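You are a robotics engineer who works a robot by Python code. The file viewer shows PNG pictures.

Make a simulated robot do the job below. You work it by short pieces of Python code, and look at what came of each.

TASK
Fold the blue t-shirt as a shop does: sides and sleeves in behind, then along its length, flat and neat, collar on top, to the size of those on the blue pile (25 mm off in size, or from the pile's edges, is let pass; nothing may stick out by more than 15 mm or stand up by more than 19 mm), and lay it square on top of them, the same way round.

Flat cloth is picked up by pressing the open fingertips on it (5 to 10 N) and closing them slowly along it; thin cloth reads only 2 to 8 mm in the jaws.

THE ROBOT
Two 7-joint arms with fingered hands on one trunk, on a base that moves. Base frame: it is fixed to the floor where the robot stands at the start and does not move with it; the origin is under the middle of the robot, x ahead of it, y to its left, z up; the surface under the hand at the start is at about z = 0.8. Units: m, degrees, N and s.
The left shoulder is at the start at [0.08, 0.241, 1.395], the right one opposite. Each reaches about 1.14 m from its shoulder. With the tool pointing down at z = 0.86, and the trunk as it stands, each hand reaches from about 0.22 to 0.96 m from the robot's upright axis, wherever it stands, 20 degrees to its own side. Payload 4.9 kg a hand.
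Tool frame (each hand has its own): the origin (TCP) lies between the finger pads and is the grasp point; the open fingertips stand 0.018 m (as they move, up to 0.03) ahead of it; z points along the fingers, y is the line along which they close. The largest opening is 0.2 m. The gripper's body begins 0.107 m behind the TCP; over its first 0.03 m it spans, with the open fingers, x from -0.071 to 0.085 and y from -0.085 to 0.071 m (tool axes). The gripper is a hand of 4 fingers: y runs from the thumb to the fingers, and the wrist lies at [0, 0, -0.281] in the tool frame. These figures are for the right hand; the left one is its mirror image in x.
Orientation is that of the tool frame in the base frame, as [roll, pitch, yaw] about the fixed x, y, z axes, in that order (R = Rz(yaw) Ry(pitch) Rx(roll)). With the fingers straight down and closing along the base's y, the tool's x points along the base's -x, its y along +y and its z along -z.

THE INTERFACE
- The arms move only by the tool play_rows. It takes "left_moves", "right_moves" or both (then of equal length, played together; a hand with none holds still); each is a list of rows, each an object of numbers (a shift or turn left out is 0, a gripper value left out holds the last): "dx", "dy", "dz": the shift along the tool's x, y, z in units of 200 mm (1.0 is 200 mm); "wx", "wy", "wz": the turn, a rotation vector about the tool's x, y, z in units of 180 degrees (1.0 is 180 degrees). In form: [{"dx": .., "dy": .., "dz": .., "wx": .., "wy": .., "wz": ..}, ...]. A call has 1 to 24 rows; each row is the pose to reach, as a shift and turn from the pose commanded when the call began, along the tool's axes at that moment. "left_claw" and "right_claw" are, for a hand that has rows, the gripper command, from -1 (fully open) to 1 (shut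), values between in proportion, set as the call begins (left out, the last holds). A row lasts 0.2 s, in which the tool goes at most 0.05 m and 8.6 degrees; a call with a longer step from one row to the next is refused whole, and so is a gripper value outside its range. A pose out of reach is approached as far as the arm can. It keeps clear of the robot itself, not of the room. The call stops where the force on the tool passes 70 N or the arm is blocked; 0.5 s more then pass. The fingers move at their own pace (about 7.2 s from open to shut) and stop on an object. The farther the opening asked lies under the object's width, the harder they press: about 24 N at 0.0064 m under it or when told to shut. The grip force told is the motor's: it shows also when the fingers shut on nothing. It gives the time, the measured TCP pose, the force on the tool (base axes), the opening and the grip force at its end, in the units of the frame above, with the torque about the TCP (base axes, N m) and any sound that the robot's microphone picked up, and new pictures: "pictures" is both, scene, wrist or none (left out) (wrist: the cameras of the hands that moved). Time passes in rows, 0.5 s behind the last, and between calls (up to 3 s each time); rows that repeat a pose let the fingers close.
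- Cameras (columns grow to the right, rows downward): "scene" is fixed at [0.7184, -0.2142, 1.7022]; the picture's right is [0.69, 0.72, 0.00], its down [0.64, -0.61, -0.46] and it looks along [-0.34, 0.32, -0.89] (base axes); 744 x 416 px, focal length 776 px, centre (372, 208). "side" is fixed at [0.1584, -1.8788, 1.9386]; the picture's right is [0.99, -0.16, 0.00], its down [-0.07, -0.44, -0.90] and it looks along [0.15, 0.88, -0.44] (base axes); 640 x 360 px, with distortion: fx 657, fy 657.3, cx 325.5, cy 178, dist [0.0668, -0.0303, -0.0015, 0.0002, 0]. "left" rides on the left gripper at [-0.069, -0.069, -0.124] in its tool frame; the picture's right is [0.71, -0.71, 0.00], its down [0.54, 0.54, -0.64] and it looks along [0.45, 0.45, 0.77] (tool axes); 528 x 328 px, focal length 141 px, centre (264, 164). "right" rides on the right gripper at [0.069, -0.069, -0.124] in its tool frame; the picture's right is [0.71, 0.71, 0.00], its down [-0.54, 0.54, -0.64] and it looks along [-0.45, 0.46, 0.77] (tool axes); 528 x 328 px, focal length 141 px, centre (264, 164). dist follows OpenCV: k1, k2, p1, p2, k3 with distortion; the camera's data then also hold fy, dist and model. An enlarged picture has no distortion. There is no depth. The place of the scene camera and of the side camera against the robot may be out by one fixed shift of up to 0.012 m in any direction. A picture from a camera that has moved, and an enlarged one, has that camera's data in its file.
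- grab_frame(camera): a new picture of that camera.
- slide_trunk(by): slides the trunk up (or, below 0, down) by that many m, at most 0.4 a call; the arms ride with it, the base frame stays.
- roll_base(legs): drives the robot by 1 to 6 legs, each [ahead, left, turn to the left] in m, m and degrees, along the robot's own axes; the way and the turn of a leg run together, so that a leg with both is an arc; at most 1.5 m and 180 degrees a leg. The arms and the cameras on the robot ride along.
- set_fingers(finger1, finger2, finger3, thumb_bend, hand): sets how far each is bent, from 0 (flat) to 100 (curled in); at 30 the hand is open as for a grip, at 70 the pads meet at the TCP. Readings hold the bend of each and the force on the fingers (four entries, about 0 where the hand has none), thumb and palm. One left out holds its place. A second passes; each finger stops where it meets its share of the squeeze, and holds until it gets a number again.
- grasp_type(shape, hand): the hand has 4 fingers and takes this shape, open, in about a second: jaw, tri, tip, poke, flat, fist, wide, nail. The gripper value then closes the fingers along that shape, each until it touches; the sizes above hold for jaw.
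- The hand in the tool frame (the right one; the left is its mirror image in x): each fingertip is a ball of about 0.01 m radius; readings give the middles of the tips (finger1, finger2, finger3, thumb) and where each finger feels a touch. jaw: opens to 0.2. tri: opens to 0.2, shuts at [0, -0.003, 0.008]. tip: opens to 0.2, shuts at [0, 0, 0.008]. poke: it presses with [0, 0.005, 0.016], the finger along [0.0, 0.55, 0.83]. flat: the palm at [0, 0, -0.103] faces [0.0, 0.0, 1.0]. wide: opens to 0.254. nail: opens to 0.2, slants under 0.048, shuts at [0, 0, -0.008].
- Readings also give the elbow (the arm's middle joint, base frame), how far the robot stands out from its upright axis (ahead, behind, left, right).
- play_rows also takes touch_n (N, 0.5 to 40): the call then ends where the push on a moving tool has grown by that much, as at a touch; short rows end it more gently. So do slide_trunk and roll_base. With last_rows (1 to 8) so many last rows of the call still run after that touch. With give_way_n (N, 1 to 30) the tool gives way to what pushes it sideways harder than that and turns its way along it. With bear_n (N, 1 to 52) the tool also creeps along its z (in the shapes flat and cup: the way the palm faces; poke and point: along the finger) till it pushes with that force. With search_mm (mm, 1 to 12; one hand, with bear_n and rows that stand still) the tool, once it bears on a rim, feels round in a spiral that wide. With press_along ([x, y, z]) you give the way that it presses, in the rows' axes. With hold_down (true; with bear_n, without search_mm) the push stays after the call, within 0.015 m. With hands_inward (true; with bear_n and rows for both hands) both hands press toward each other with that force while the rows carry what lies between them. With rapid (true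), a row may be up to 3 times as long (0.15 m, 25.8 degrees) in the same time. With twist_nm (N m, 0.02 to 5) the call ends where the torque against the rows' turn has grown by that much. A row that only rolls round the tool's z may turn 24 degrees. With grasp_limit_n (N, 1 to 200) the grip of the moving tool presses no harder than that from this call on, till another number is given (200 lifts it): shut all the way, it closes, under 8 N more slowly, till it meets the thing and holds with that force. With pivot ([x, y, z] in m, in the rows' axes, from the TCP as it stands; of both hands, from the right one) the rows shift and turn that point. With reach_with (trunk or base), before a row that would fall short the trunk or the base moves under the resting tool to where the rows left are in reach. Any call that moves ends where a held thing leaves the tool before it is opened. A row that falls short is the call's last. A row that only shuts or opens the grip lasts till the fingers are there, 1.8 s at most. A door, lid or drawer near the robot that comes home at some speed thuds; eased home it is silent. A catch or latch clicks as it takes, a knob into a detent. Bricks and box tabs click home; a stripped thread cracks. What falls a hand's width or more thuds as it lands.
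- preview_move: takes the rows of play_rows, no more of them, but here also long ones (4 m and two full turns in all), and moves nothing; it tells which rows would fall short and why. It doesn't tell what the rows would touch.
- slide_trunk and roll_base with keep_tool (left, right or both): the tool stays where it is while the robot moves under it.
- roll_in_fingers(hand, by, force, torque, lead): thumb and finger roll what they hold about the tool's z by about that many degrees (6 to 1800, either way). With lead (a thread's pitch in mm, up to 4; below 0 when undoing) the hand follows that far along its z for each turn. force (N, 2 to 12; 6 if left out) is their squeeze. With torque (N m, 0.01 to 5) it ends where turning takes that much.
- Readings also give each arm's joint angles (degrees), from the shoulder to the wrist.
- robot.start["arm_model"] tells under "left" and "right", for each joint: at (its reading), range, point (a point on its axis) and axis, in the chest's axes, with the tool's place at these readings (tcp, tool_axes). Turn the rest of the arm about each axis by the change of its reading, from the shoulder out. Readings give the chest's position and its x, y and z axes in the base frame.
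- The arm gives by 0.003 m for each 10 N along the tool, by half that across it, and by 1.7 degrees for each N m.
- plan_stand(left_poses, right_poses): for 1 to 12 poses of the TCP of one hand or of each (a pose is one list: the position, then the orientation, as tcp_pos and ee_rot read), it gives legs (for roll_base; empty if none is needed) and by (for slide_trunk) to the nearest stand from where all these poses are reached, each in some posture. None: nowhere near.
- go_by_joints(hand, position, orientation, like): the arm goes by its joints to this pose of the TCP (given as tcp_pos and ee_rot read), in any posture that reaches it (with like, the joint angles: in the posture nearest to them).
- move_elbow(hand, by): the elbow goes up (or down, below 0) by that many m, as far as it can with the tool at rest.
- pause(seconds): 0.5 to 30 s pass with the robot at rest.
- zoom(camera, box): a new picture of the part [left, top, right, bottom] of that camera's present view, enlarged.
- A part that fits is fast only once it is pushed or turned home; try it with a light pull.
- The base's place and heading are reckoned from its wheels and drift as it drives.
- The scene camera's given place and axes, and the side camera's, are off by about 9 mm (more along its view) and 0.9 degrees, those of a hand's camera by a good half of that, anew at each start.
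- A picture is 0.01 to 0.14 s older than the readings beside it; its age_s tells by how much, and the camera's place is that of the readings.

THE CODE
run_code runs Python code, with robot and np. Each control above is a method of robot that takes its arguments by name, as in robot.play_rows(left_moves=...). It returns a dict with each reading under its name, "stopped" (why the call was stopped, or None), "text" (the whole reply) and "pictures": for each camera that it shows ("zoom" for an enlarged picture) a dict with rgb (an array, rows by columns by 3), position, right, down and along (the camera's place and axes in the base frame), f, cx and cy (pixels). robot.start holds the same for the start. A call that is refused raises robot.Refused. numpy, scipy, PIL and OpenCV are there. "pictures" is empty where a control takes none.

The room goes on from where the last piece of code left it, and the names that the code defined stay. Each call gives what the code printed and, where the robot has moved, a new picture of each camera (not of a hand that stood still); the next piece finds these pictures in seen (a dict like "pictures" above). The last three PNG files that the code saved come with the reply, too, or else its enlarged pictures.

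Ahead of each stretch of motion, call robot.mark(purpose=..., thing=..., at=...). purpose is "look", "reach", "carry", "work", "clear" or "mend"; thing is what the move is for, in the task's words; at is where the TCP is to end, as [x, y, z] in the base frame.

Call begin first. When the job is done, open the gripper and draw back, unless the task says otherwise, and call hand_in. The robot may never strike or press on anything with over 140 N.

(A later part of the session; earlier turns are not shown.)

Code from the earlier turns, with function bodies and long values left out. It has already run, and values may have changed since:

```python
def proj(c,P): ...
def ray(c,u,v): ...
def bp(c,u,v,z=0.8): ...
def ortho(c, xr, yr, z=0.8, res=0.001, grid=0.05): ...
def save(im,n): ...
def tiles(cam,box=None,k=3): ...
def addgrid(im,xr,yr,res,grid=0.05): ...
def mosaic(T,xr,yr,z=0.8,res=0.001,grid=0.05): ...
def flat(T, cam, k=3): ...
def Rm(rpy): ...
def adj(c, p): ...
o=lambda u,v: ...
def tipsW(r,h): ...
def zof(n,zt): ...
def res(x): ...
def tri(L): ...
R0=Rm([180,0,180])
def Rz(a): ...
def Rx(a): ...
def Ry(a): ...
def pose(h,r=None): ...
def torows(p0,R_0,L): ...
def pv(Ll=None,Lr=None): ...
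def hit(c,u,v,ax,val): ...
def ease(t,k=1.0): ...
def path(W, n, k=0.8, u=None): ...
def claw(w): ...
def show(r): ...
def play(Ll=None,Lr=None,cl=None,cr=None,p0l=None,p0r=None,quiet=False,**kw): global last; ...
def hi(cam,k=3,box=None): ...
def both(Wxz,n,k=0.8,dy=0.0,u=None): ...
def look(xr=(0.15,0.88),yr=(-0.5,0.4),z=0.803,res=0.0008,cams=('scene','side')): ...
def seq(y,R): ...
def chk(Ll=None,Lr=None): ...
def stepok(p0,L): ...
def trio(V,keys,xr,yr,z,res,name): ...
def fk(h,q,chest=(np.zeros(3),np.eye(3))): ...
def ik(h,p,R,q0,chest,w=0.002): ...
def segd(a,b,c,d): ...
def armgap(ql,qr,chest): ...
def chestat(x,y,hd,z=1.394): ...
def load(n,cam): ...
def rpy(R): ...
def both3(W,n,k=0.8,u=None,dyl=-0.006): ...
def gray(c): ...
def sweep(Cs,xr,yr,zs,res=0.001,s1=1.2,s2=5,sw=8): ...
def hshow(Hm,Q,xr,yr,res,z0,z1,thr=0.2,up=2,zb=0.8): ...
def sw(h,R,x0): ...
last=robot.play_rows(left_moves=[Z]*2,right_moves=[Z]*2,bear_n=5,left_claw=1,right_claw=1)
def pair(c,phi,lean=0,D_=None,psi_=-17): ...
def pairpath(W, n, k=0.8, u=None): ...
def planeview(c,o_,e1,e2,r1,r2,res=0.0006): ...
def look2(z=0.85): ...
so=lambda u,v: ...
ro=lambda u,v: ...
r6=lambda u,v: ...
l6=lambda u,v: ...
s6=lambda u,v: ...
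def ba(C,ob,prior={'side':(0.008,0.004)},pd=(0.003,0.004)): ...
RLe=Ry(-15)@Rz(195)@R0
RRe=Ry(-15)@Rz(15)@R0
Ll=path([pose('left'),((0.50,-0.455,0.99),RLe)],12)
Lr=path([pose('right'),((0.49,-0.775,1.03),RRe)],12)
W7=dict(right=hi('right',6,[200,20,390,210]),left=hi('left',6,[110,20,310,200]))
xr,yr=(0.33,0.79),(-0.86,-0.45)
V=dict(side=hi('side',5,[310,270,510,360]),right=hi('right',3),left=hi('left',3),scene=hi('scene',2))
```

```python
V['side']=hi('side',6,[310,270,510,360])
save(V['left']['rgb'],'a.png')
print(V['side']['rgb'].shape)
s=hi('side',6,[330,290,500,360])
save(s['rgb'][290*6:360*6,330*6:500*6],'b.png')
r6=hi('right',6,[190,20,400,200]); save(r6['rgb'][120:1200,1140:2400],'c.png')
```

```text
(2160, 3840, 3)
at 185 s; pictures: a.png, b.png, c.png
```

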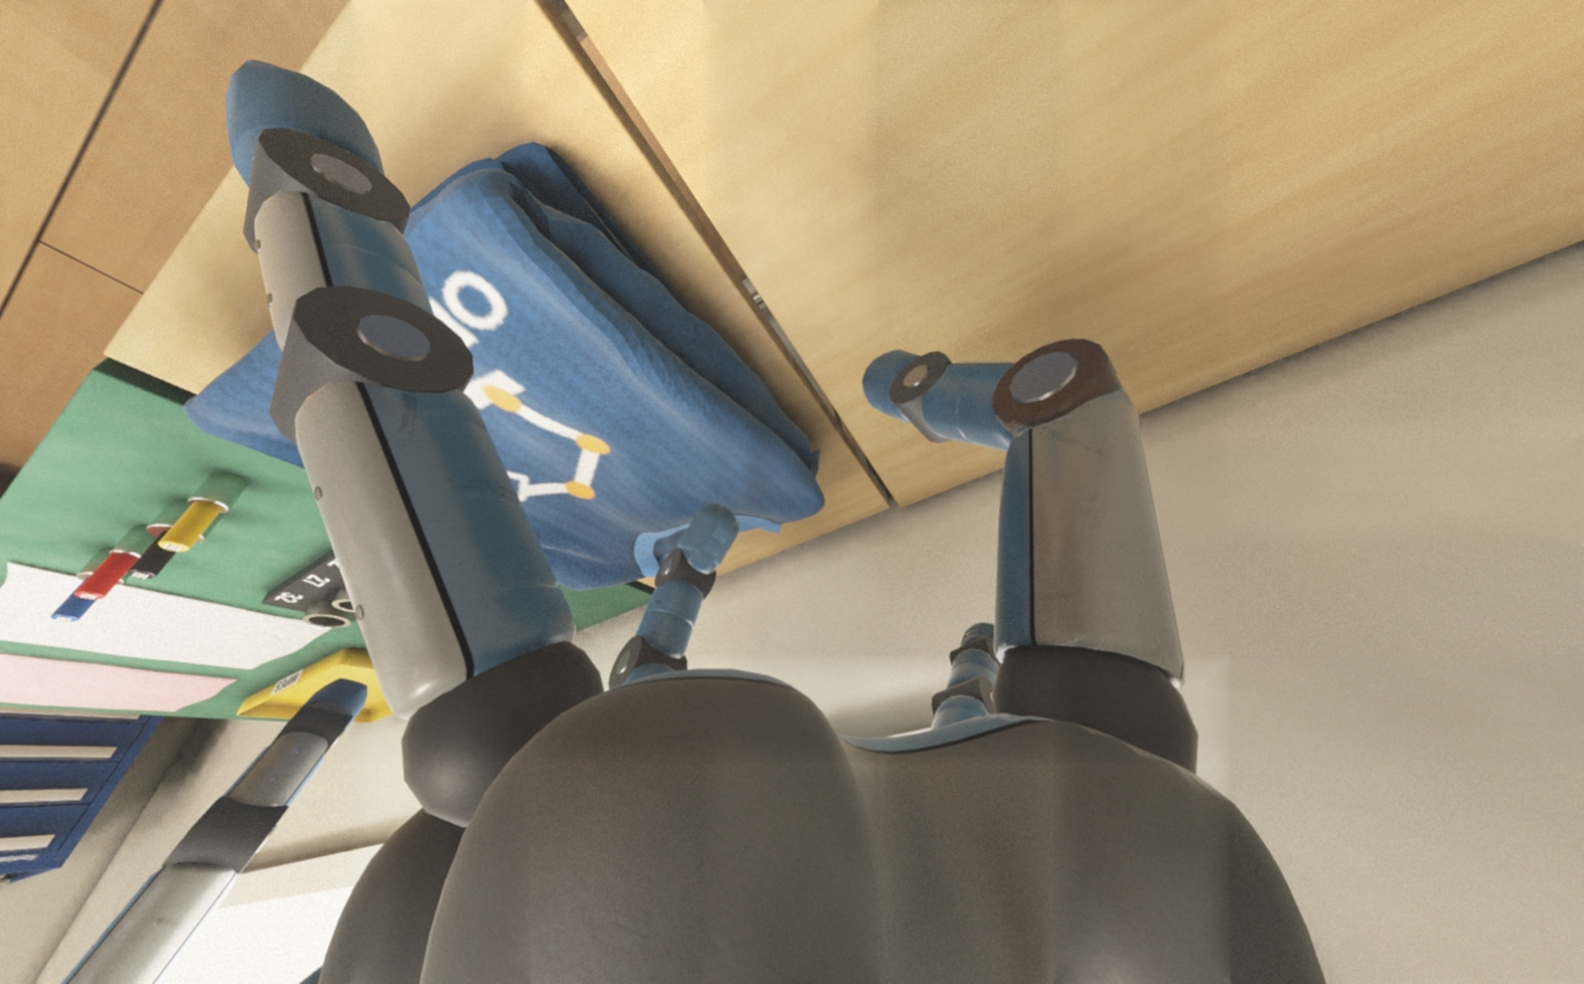

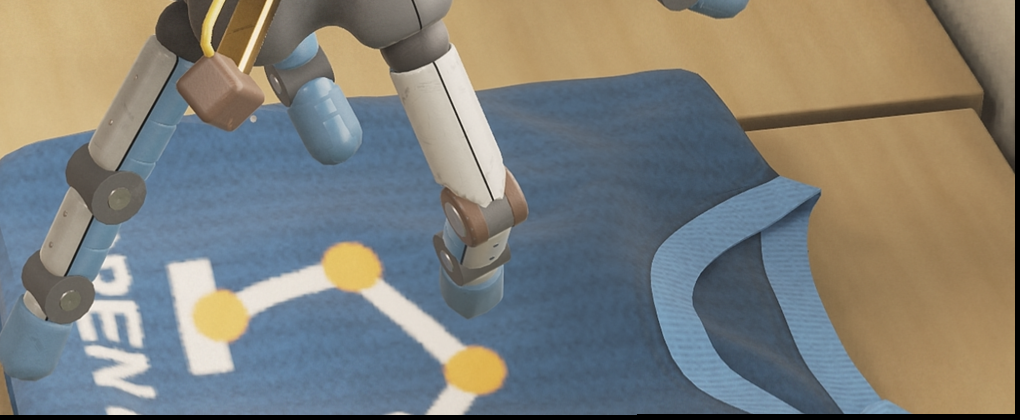

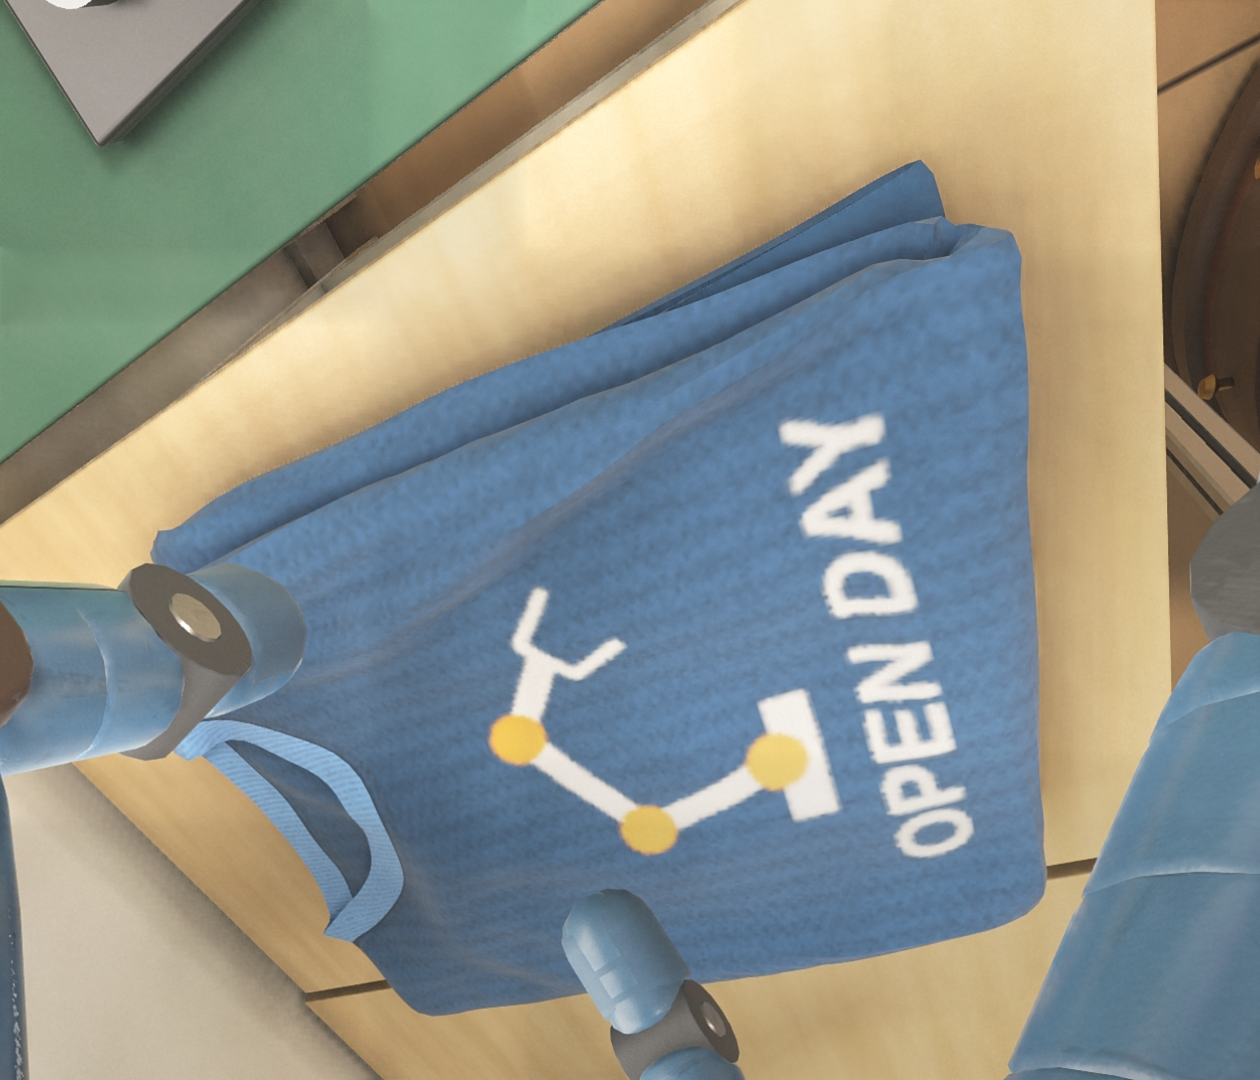

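```python
L6=hi('left',6,[40,30,300,210])
VA=dict(left=L6,right=r6,side=V['side'])
A=[ortho(VA[k],(0.33,0.78),(-0.85,-0.46),z=0.848,res=0.0005,grid=0.02) for k in ('left','right')]
save(np.hstack(A),'a.png')
save(L6['rgb'][180:1260,640:1800],'b.png')
for n,v in list(globals().items()):
    if isinstance(v,dict):
        if 'rgb' in v and 'position' in v: print(n,np.round(v['position'],3),v['rgb'].shape)
        else:
            for k,w in v.items():
                if isinstance(w,dict) and 'rgb' in w and 'position' in w: print(n,k,np.round(w['position'],3),np.shape(w['rgb']))
```

```text
seen scene [ 0.718 -0.214  1.702] (416, 744, 3)
seen right [ 0.412 -0.859  1.137] (328, 528, 3)
seen left [ 0.388 -0.407  1.088] (328, 528, 3)
seen side [ 0.158 -1.879  1.939] (360, 640, 3)
v [ 0.158 -1.879  1.939] (360, 640, 3)
H0 right [ 0.54  -0.451  1.221] (984, 1584, 3)
H0 left [0.626 0.121 1.245] (984, 1584, 3)
H0 side [ 0.158 -1.879  1.939] (1440, 2560, 3)
H0 scene [ 0.718 -0.214  1.702] (832, 1488, 3)
C0 side [ 0.157 -1.875  1.941] (1440, 2560, 3)
C0 right [ 0.541 -0.452  1.223] (984, 1584, 3)
C0 left [0.629 0.118 1.251] (984, 1584, 3)
C0 scene [ 0.712 -0.208  1.697] (832, 1488, 3)
R1 [ 0.554 -0.333  1.057] (1312, 2112, 3)
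L1 [0.696 0.289 1.06 ] (984, 1584, 3)
R2 [ 0.568 -0.333  1.111] (1312, 2112, 3)
R3 [ 0.472 -0.334  1.23 ] (1312, 2112, 3)
V side [ 0.157 -1.875  1.941] (2160, 3840, 3)
V right [ 0.412 -0.86   1.139] (984, 1584, 3)
V left [ 0.383 -0.406  1.093] (984, 1584, 3)
V scene [ 0.712 -0.208  1.697] (832, 1488, 3)
s [ 0.157 -1.875  1.941] (2160, 3840, 3)
d [ 0.2   -0.332  0.964] (328, 528, 3)
Sd [ 0.157 -1.88   1.941] (1800, 3200, 3)
W6 side [ 0.157 -1.875  1.941] (2160, 3840, 3)
W6 right [ 0.416 -0.886  1.191] (1968, 3168, 3)
W6 left [ 0.284 -0.571  1.126] (1968, 3168, 3)
r6 [ 0.412 -0.86   1.139] (1968, 3168, 3)
B6 right [ 0.417 -0.885  1.193] (1968, 3168, 3)
B6 left [ 0.283 -0.572  1.125] (1968, 3168, 3)
B6 side [ 0.156 -1.875  1.939] (2160, 3840, 3)
W7 right [ 0.412 -0.86   1.139] (1968, 3168, 3)
W7 left [ 0.383 -0.406  1.093] (1968, 3168, 3)
L6 [ 0.383 -0.406  1.093] (1968, 3168, 3)
VA left [ 0.383 -0.406  1.093] (1968, 3168, 3)
VA right [ 0.412 -0.86   1.139] (1968, 3168, 3)
VA side [ 0.157 -1.875  1.941] (2160, 3840, 3)
at 185 s; pictures: a.png, b.png
```

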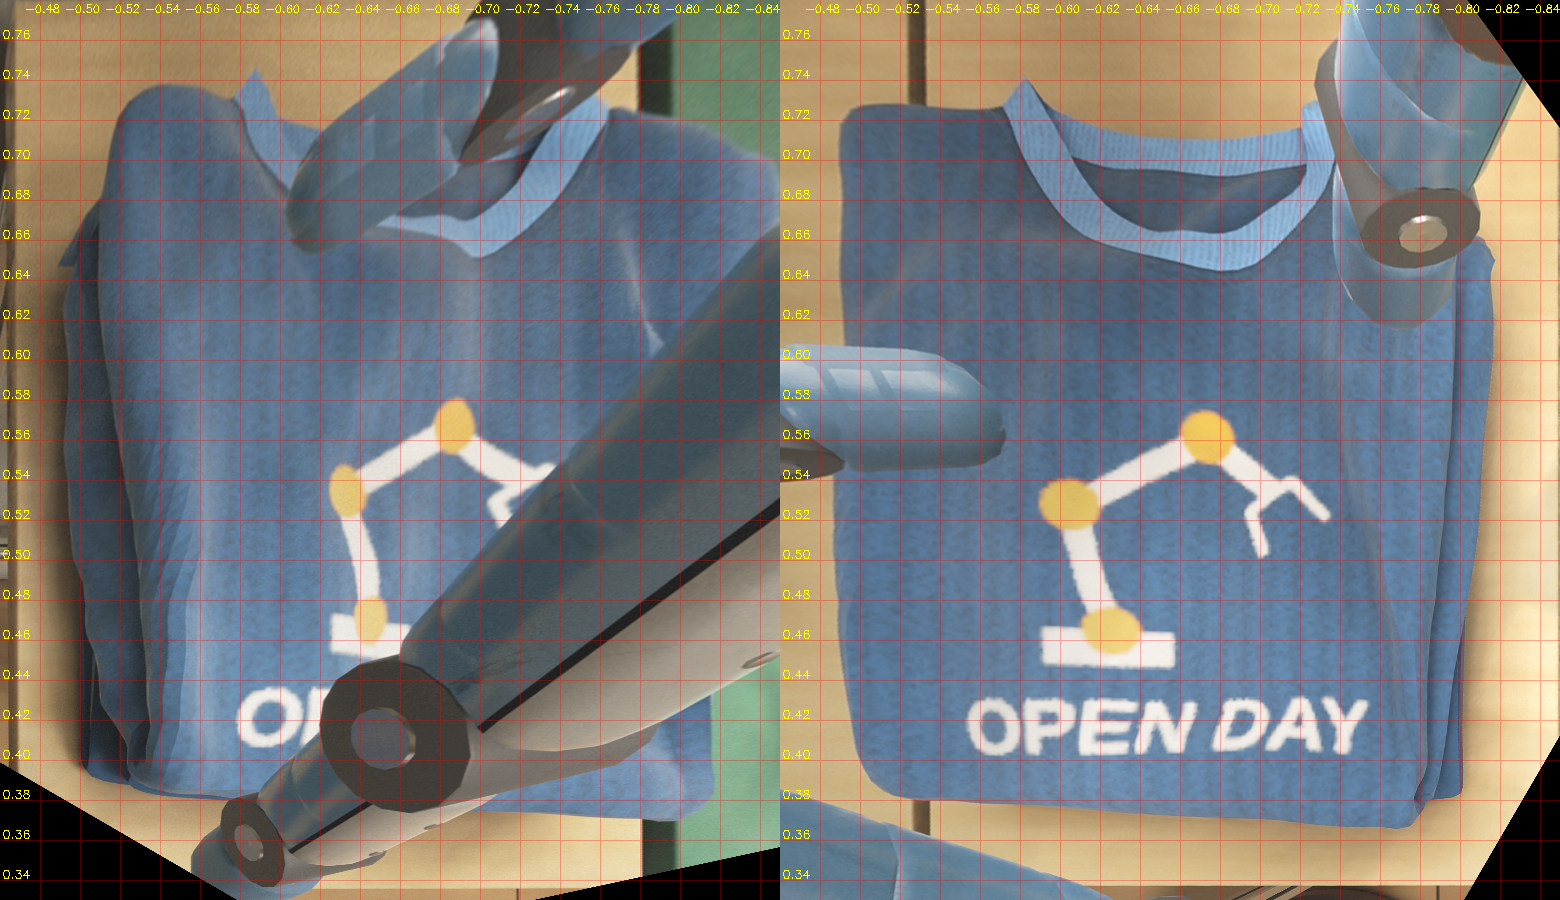

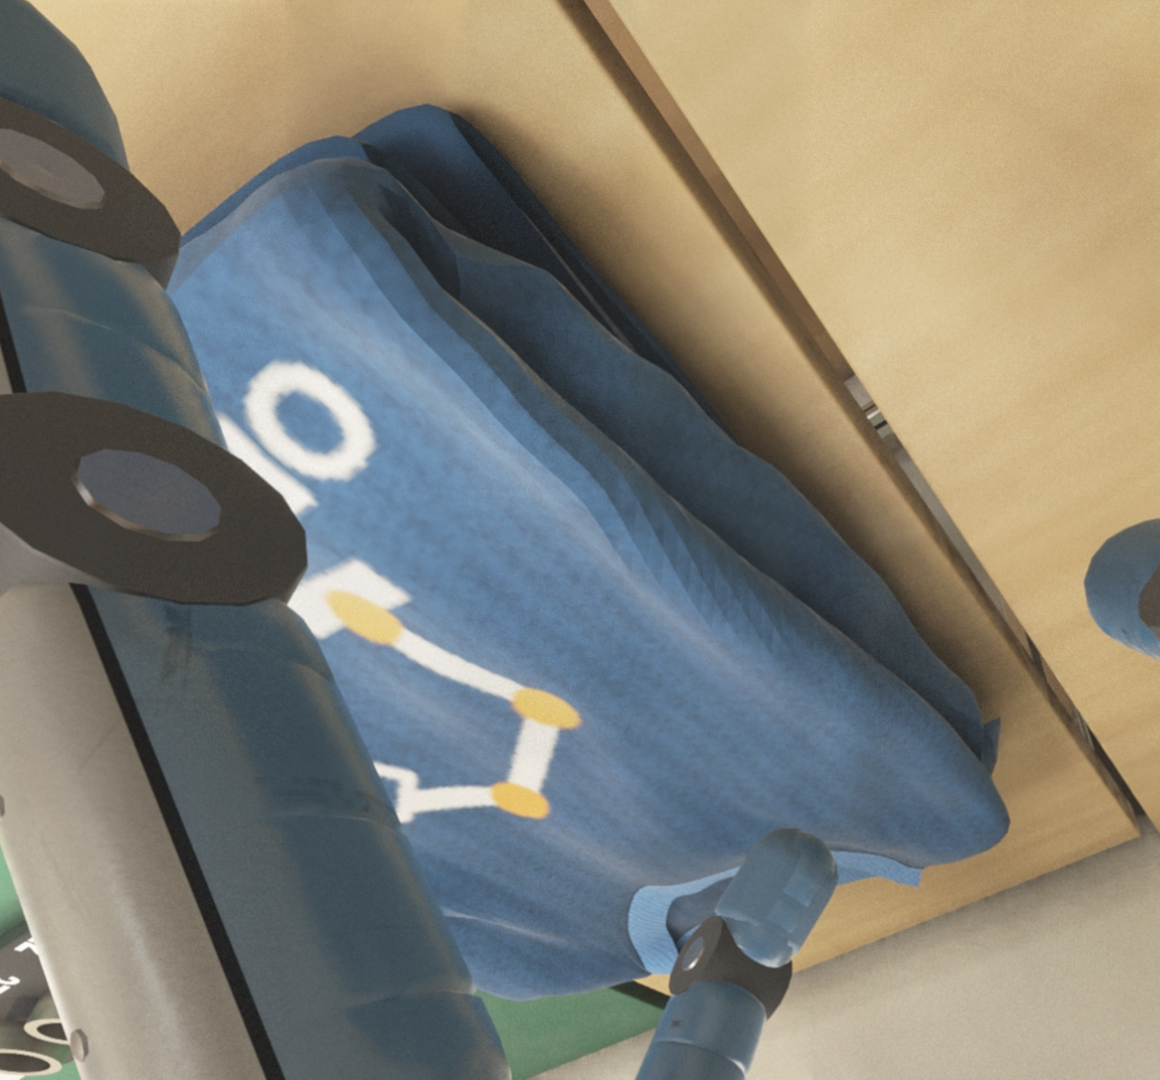

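```python
th=25; W_=0.15; rr=W_/2+0.01
RR=Rx(th)@Rz(45)@R0; RL=Rx(-th)@Rz(135)@R0
def tipsof(p,R,hand,r=rr):
    sx=1 if hand=='right' else -1
    T=np.array([[sx*r,0,.008],[0,r,.008],[-sx*r,0,.008],[0,-r,.008]])
    return p+T@R.T
def tcp_for(mid,R,hand,r=rr):
    T=tipsof(np.zeros(3),R,hand,r); return np.array(mid)-(T[0]+T[3])/2
pr=tcp_for([0.60,-0.80,0.841],RR,'right'); pl=tcp_for([0.60,-0.51,0.832],RL,'left')
print(pr,np.round(tipsof(pr,RR,'right'),3)); print(pl,np.round(tipsof(pl,RL,'left'),3))
pr0=tcp_for([0.60,-0.845,0.875],RR,'right'); pl0=tcp_for([0.60,-0.465,0.87],RL,'left')
Lr=path([pose('right'),(pr0,RR),(pr,RR)],16); Ll=path([pose('left'),(pl0,RL),(pl,RL)],16)
chk(Ll,Lr)
for h in ('left','right'): print([j['range'] for j in robot.start['arm_model'][h]['joints']] if 'joints' in robot.start['arm_model'][h] else robot.start['arm_model'][h])
```

```text
[ 0.6        -0.74890815  0.87365154] [[ 0.54  -0.8    0.841]
 [ 0.54  -0.691  0.892]
 [ 0.66  -0.691  0.892]
 [ 0.66  -0.8    0.841]]
[ 0.6        -0.56109185  0.86465154] [[ 0.54  -0.51   0.832]
 [ 0.54  -0.619  0.883]
 [ 0.66  -0.619  0.883]
 [ 0.66  -0.51   0.832]]
every row is in reach

{'at': [-64.22, 85.61, 86.1, 124.73, -88.43, -95.72, 29.84], 'range': [[-107.0, 107.0], [-66.0, 124.0], [-147.0, 147.0], [2.0, 147.0], [-164.0, 164.0], [-115.0, 115.0], [-172.0, 172.0]], 'point': [[0.074, 0.245, 0.1101], [0.0744, 0.2447, -0.0002], [0.1326, 0.1242, -0.0099], [0.3058, -0.1391, -0.0297], [0.4068, -0.0454, -0.0174], [0.5452, 0.1973, 0.0104], [0.5456, 0.197, -0.0596]], 'axis': [[-0.004, 0.0027, 1.0], [-0.9004, -0.435, -0.0024], [-0.434, 0.898, 0.0724], [-0.0321, -0.0957, 0.9949], [-0.4928, -0.8645, -0.0991], [0.8684, -0.4959, 0.0079], [-0.0065, 0.0045, 1.0]], 'slides': [False, False, False, False, False, False, False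], 'tcp': [0.547, 0.1961, -0.2703], 'tool_axes': [[-1.0, -0.0019, -0.0065], [-0.0019, 1.0, -0.0045], [0.0065, -0.0045, -1.0]]}
{'at': [67.77, 76.64, -81.71, 113.66, 80.55, -102.64, -46.3], 'range': [[-107.0, 107.0], [-66.0, 124.0], [-147.0, 147.0], [2.0, 147.0], [-164.0, 164.0], [-115.0, 115.0], [-172.0, 172.0]], 'point': [[0.074, -0.2369, 0.1114], [0.0744, -0.2372, 0.0011], [0.1239, -0.3581, -0.0294], [0.2778, -0.626, -0.0946], [0.4, -0.5651, -0.0714], [0.597, -0.3751, -0.0091], [0.5976, -0.3754, -0.0791]], 'axis': [[0.004, -0.0027, -1.0], [-0.9257, -0.3783, -0.0027], [0.369, -0.9013, -0.2271], [-0.0508, -0.2636, 0.9633], [0.7019, 0.6767, 0.2222], [0.6924, -0.7214, 0.0097], [0.0092, -0.0046, -0.9999]], 'slides': [False, False, False, False, False, False, False], 'tcp': [0.5996, -0.3764, -0.2898], 'tool_axes': [[-1.0, -0.0022, -0.0092], [-0.0021, 1.0, -0.0046], [0.0092, -0.0046, -0.9999]]}
at 185 s; pictures: scene, side
```

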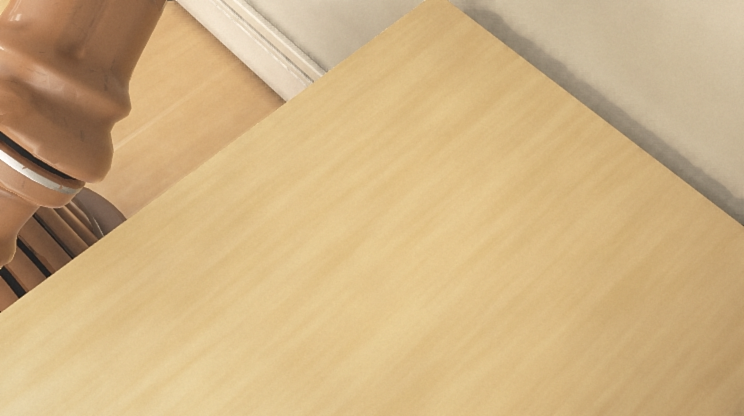

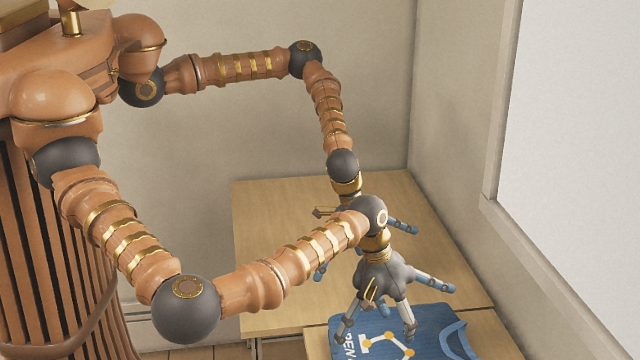

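```python
pr0=tcp_for([0.59,-0.845,0.865],RR,'right'); pl0=tcp_for([0.58,-0.465,0.86],RL,'left')
Lr=path([pose('right'),(pr0,RR)],12); Ll=path([pose('left'),(pl0,RL)],12)
print(stepok(pose('right'),Lr),stepok(pose('left'),Ll))
for (a,A),(b,B) in zip(Ll,Lr):
    Ta=tipsof(a,A,'left',0.11); Tb=tipsof(b,B,'right',0.11)
    print(np.round(np.linalg.norm(Ta[:,None]-Tb[None],axis=2).min(),3),np.round(Ta[:,2].min(),3),np.round(Tb[:,2].min(),3),end=' | ')
```

```text
(np.float64(0.019281872718645877), np.float64(4.528757765322209)) (np.float64(0.0160678801442163), np.float64(7.2936981128402385))
0.124 0.952 0.99 | 0.119 0.946 0.983 | 0.113 0.939 0.972 | 0.107 0.929 0.959 | 0.103 0.918 0.944 | 0.102 0.907 0.928 | 0.103 0.895 0.912 | 0.108 0.883 0.897 | 0.115 0.872 0.883 | 0.121 0.863 0.871 | 0.127 0.856 0.862 | 0.131 0.853 0.858 |
at 185 s; pictures: none, as the robot has not moved
```

```python
robot.mark(purpose='reach',thing='sides of the blue t-shirt, to even them with the pile',at=[float(v) for v in pr0])
last=robot.grasp_type(shape='jaw',hand='right')
last=robot.grasp_type(shape='jaw',hand='left')
Lr=path([pose('right'),(pr0,RR)],12); Ll=path([pose('left'),(pl0,RL)],12)
play(Ll,Lr,cl=claw(W_),cr=claw(W_))
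W8=dict(left=hi('left',4),right=hi('right',4))
save(W8['left']['rgb'],'a.png'); save(W8['right']['rgb'],'b.png')
```

```text
left p [0.58, -0.5155, 0.8923] rot [161.7, -17.5, -42.1] F [-0.6, 1.1, 1.2] w 0.1478 g 0.0 
   ff [0.0, 0.0, 0.0, 0.0, 0.0, 0.0] tips [[-0.0848, -0.0002, 0.0078], [-0.0002, 0.0837, 0.0077], [0.0842, 0.0009, 0.0087], [-0.0006, -0.0855, 0.0082]] 
   q [30.4, 78.2, -107.9, 78.5, 95.7, -48.3, -78.8] elbow [0.365, -0.066, 1.295]
right p [0.5903, -0.7938, 0.8978] rot [161.7, 17.5, -137.9] F [0.6, 0.5, 0.4] w 0.1511 g 0.1 
   ff [0.0, 0.0, 0.1, 0.0, 0.1, 0.1] tips [[0.0849, 0.0002, 0.0084], [-0.0002, 0.0849, 0.0084], [-0.0832, 0.0001, 0.0088], [0.0, -0.0852, 0.0096]] 
   q [29.1, 68.5, -80.5, 42.5, 93.9, -80.5, -138.1] elbow [0.178, -0.881, 1.241]
t 190.8 stopped None base [-0.192, -0.3824, -12.1] chest [-0.1819, -0.3852, 1.3989]
at 191 s; pictures: scene, right, left, side
```

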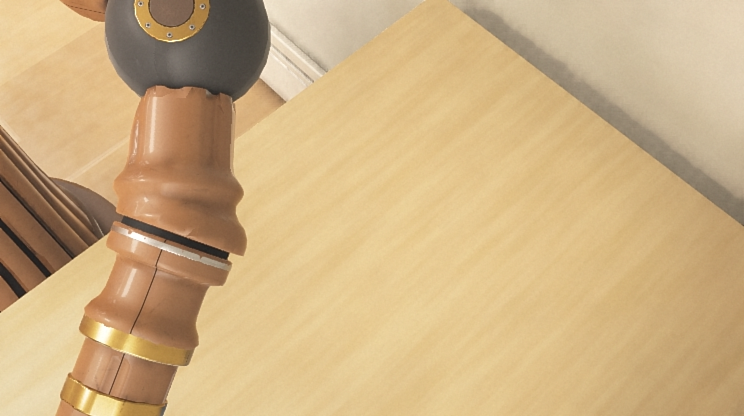

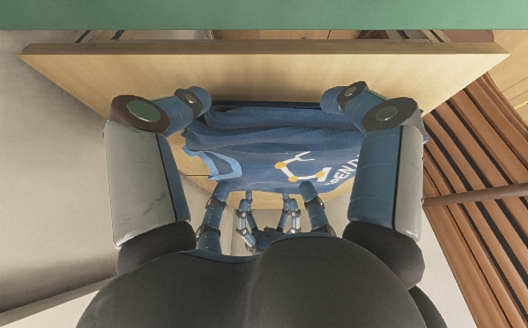

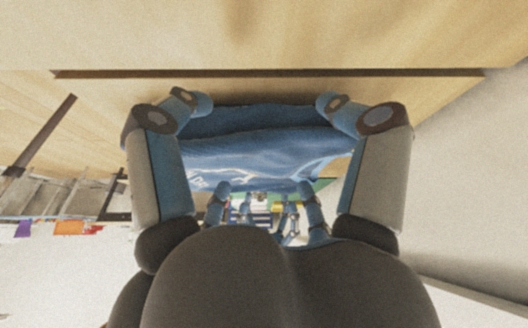

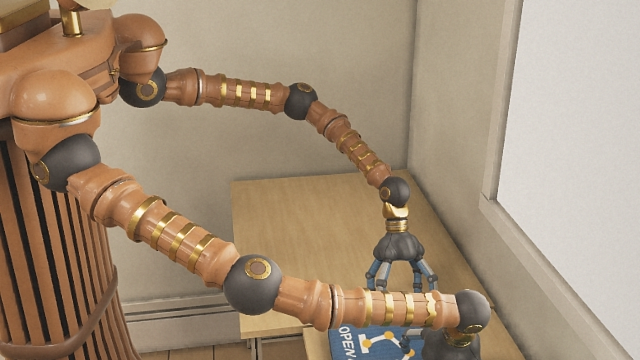

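```python
W8=dict(left=hi('left',6,[110,70,430,220]),right=hi('right',6,[110,70,450,220]))
save(np.ascontiguousarray(W8['left']['rgb'][420:1320,800:2400][::-1,::-1]),'a.png'); save(np.ascontiguousarray(W8['right']['rgb'][420:1320,900:2700][::-1,::-1]),'b.png')
print(W8['left']['position'],W8['right']['position'])
```

```text
[ 0.58039562 -0.36831644  0.96711903] [ 0.59219961 -0.93548982  0.96941904]
at 191 s; pictures: a.png, b.png
```

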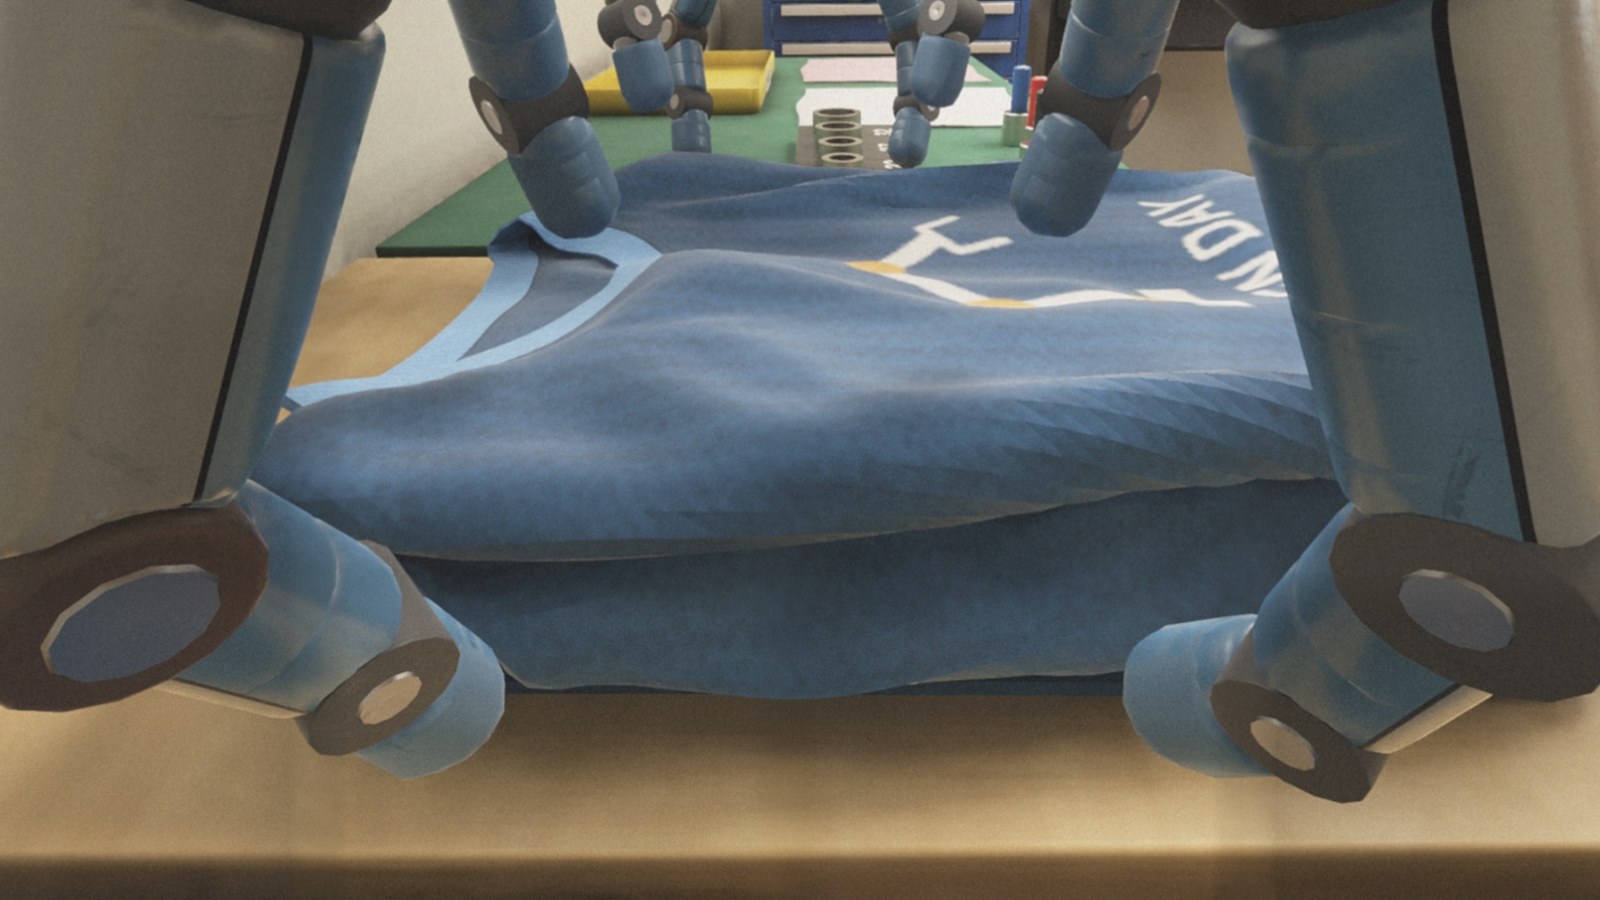

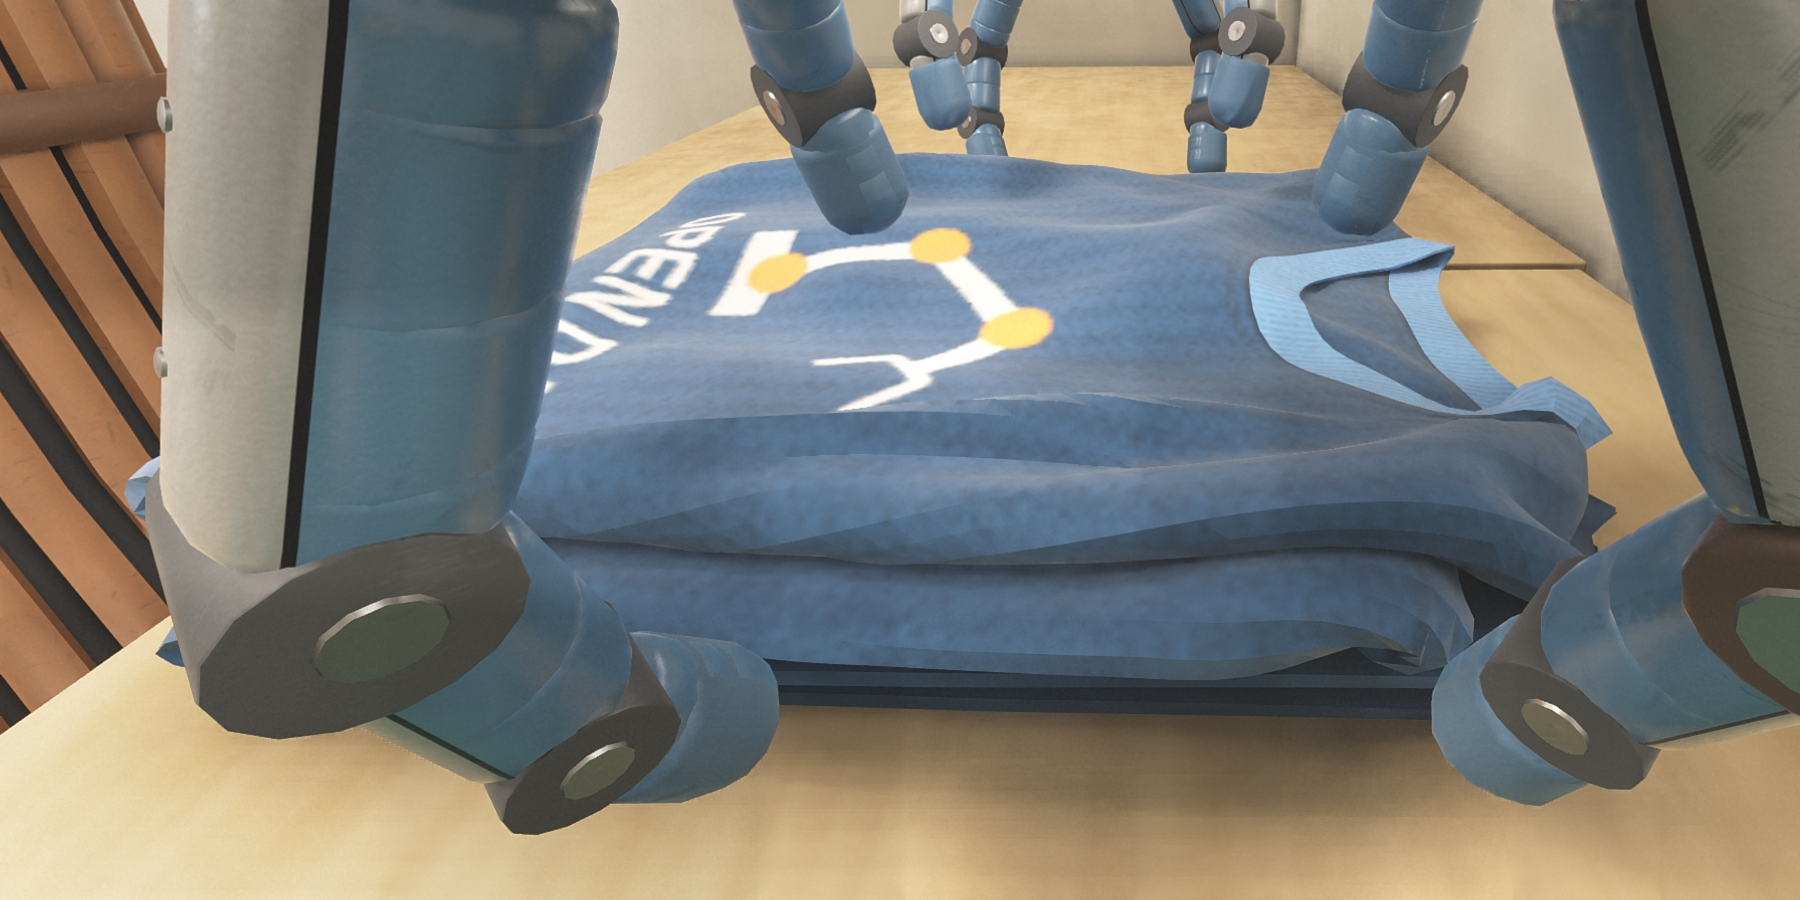

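```python
def curve_int(c1,P1,c2,P2,zs=np.arange(0.79,0.89,0.0005)):
    out=[]
    for uv in P1:
        best=None
        for z in zs:
            p=bp(c1,*uv,z); Q=np.array([bp(c2,*q,z) for q in P2]); o=np.argsort(Q[:,0])
            if not Q[o[0],0]-0.01<p[0]<Q[o[-1],0]+0.01: continue
            e=abs(np.interp(p[0],Q[o,0],Q[o,1])-p[1])
            if best is None or e<best[0]: best=(e,p)
        out.append(None if best is None else np.round(np.r_[best[1],best[0]],4))
    return out
fl=lambda P:[(2400-x,1320-y) for x,y in P]; f6=lambda P:[(640+x,180+y) for x,y in P]
print('+y bottom'); [print(o) for o in curve_int(W8['left'],fl([(520,680),(600,687),(700,692),(790,698),(900,688),(1000,677),(1110,668)]),L6,f6([(460,242),(540,268),(600,325),(650,362),(700,405),(740,445),(770,460),(830,520),(880,580),(920,635),(975,690),(985,720)]))]
print('+y top'); [print(o) for o in curve_int(W8['left'],fl([(400,555),(550,562),(700,555),(850,537),(1000,517),(1150,493),(1330,479)]),L6,f6([(460,295),(520,360),(580,420),(650,490),(720,555),(800,610),(880,670),(950,730),(1000,790)]))]
print('pile +y at z .80',[np.round(bp(W8['left'],*q,0.802),3) for q in fl([(520,693),(1000,695),(1110,696)])])
fr=lambda P:[(2700-x,1320-y) for x,y in P]; g6=lambda P:[(1140+x,120+y) for x,y in P]
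print('-y bottom'); [print(o) for o in curve_int(W8['right'],fr([(780,658),(900,668),(1050,677),(1200,679),(1300,660),(1400,675),(1440,668)]),r6,g6([(155,535),(180,525),(240,485),(320,455),(400,412),(480,372),(560,345),(620,326),(700,300),(800,262),(900,228)]))]
print('-y top'); [print(o) for o in curve_int(W8['right'],fr([(540,538),(700,551),(850,560),(1000,565),(1150,555),(1300,547),(1450,563)]),r6,g6([(200,565),(280,525),(380,478),(480,438),(580,400),(680,357),(780,310),(870,265)]))]
print('pile -y at z .80',[np.round(bp(W8['right'],*q,0.802),3) for q in fr([(780,705),(1100,711),(1430,719)])])
```

```text
+y bottom
[ 6.414e-01 -4.955e-01  8.320e-01  1.000e-04]
[ 0.6268 -0.4998  0.8255  0.    ]
[ 6.065e-01 -5.036e-01  8.200e-01  1.000e-04]
[ 0.5869 -0.5034  0.8185  0.    ]
[ 5.633e-01 -5.011e-01  8.240e-01  1.000e-04]
[ 0.5426 -0.4999  0.8285  0.    ]
[ 5.191e-01 -5.019e-01  8.290e-01  1.000e-04]
+y top
[ 6.678e-01 -5.093e-01  8.525e-01  1.000e-04]
[ 0.6369 -0.5096  0.8505  0.    ]
[ 6.062e-01 -5.144e-01  8.485e-01  1.000e-04]
[ 0.5738 -0.518   0.8505  0.    ]
[ 5.400e-01 -5.239e-01  8.515e-01  1.000e-04]
[ 0.5056 -0.5282  0.855   0.    ]
[ 0.4666 -0.5272  0.8595  0.    ]
pile +y at z .80 [array([ 0.654, -0.52 ,  0.802]), array([ 0.536, -0.519,  0.802]), array([ 0.51 , -0.519,  0.802])]
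-y bottom
[ 5.245e-01 -8.082e-01  8.395e-01  1.000e-04]
[ 0.5486 -0.8089  0.8375  0.    ]
[ 5.788e-01 -8.098e-01  8.360e-01  1.000e-04]
[ 0.6082 -0.815   0.841   0.    ]
[ 6.269e-01 -8.156e-01  8.465e-01  2.000e-04]
[ 6.469e-01 -8.145e-01  8.415e-01  1.000e-04]
[ 6.535e-01 -8.161e-01  8.450e-01  1.000e-04]
-y top
[ 4.677e-01 -7.880e-01  8.535e-01  2.000e-04]
[ 0.5035 -0.7911  0.8525  0.    ]
[ 5.365e-01 -7.946e-01  8.530e-01  1.000e-04]
[ 0.5682 -0.7974  0.854   0.    ]
[ 5.989e-01 -7.998e-01  8.585e-01  1.000e-04]
[ 0.6283 -0.8017  0.862   0.    ]
[ 0.6962 -0.7253  0.7945  0.0622]
pile -y at z .80 [array([ 0.51 , -0.786,  0.802]), array([ 0.588, -0.788,  0.802]), array([ 0.667, -0.79 ,  0.802])]
at 191 s; pictures: none, as the robot has not moved
```

```python
def WR(x,y,z): return (tcp_for([x,y,z],RR,'right'),RR)
def WL(x,y,z): return (tcp_for([x,y,z],RL,'left'),RL)
Wr=[pose('right'),WR(0.581,-0.834,0.843),WR(0.58,-0.815,0.842),WR(0.58,-0.797,0.843)]
Wl=[pose('left'),WL(0.58,-0.478,0.826),WL(0.58,-0.499,0.830),WL(0.58,-0.516,0.841)]
u=[0,0.4,0.7,1]
Lr=path(Wr,12,u=u); Ll=path(Wl,12,u=u)
robot.mark(purpose='work',thing='sides of the blue t-shirt, push them in flush with the pile',at=[float(v) for v in Lr[-1][0]])
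play(Ll,Lr,touch_n=7)
def two(n1='a.png',n2='b.png'):
    W=dict(left=hi('left',6,[110,70,430,220]),right=hi('right',6,[110,70,450,220]))
    save(np.ascontiguousarray(W['left']['rgb'][420:1320,800:2400][::-1,::-1]),n1); save(np.ascontiguousarray(W['right']['rgb'][420:1320,900:2700][::-1,::-1]),n2); return W
W9=two()
```

```text
left p [0.581, -0.5601, 0.8689] rot [162.1, -17.2, -42.2] F [-0.2, 3.1, 1.6] w 0.1495 g 0.1 
   ff [0.0, 0.1, 0.1, 0.0, 0.0, 0.1] tips [[-0.0848, -0.0002, 0.0078], [-0.0002, 0.0837, 0.0077], [0.0842, 0.0009, 0.0087], [-0.0006, -0.0855, 0.0082]] 
   q [24.1, 76.2, -107.8, 72.2, 95.5, -47.4, -78.4] elbow [0.369, -0.114, 1.281]
right p [0.5789, -0.7546, 0.8752] rot [162.0, 16.9, -137.9] F [3.2, -2.1, 0.8] w 0.1508 g 0.0 
   ff [1.2, 0.0, 0.1, 0.0, 0.7, 0.0] tips [[0.0849, 0.0002, 0.0084], [-0.0002, 0.0849, 0.0084], [-0.0832, 0.0001, 0.0088], [0.0006, -0.0842, 0.0075]] 
   q [30.4, 66.2, -82.9, 49.5, 92.1, -77.5, -132.4] elbow [0.168, -0.883, 1.224]
t 194.6 stopped stopped in row 12 (right hand): the force on the tool changed by as much as was asked; the commanded pose now lies on the row's line, as far along as the tool got base [-0.1919, -0.3823, -12.1] chest [-0.182, -0.3852, 1.3999]
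at 195 s; pictures: scene, right, left, side, a.png, b.png
```

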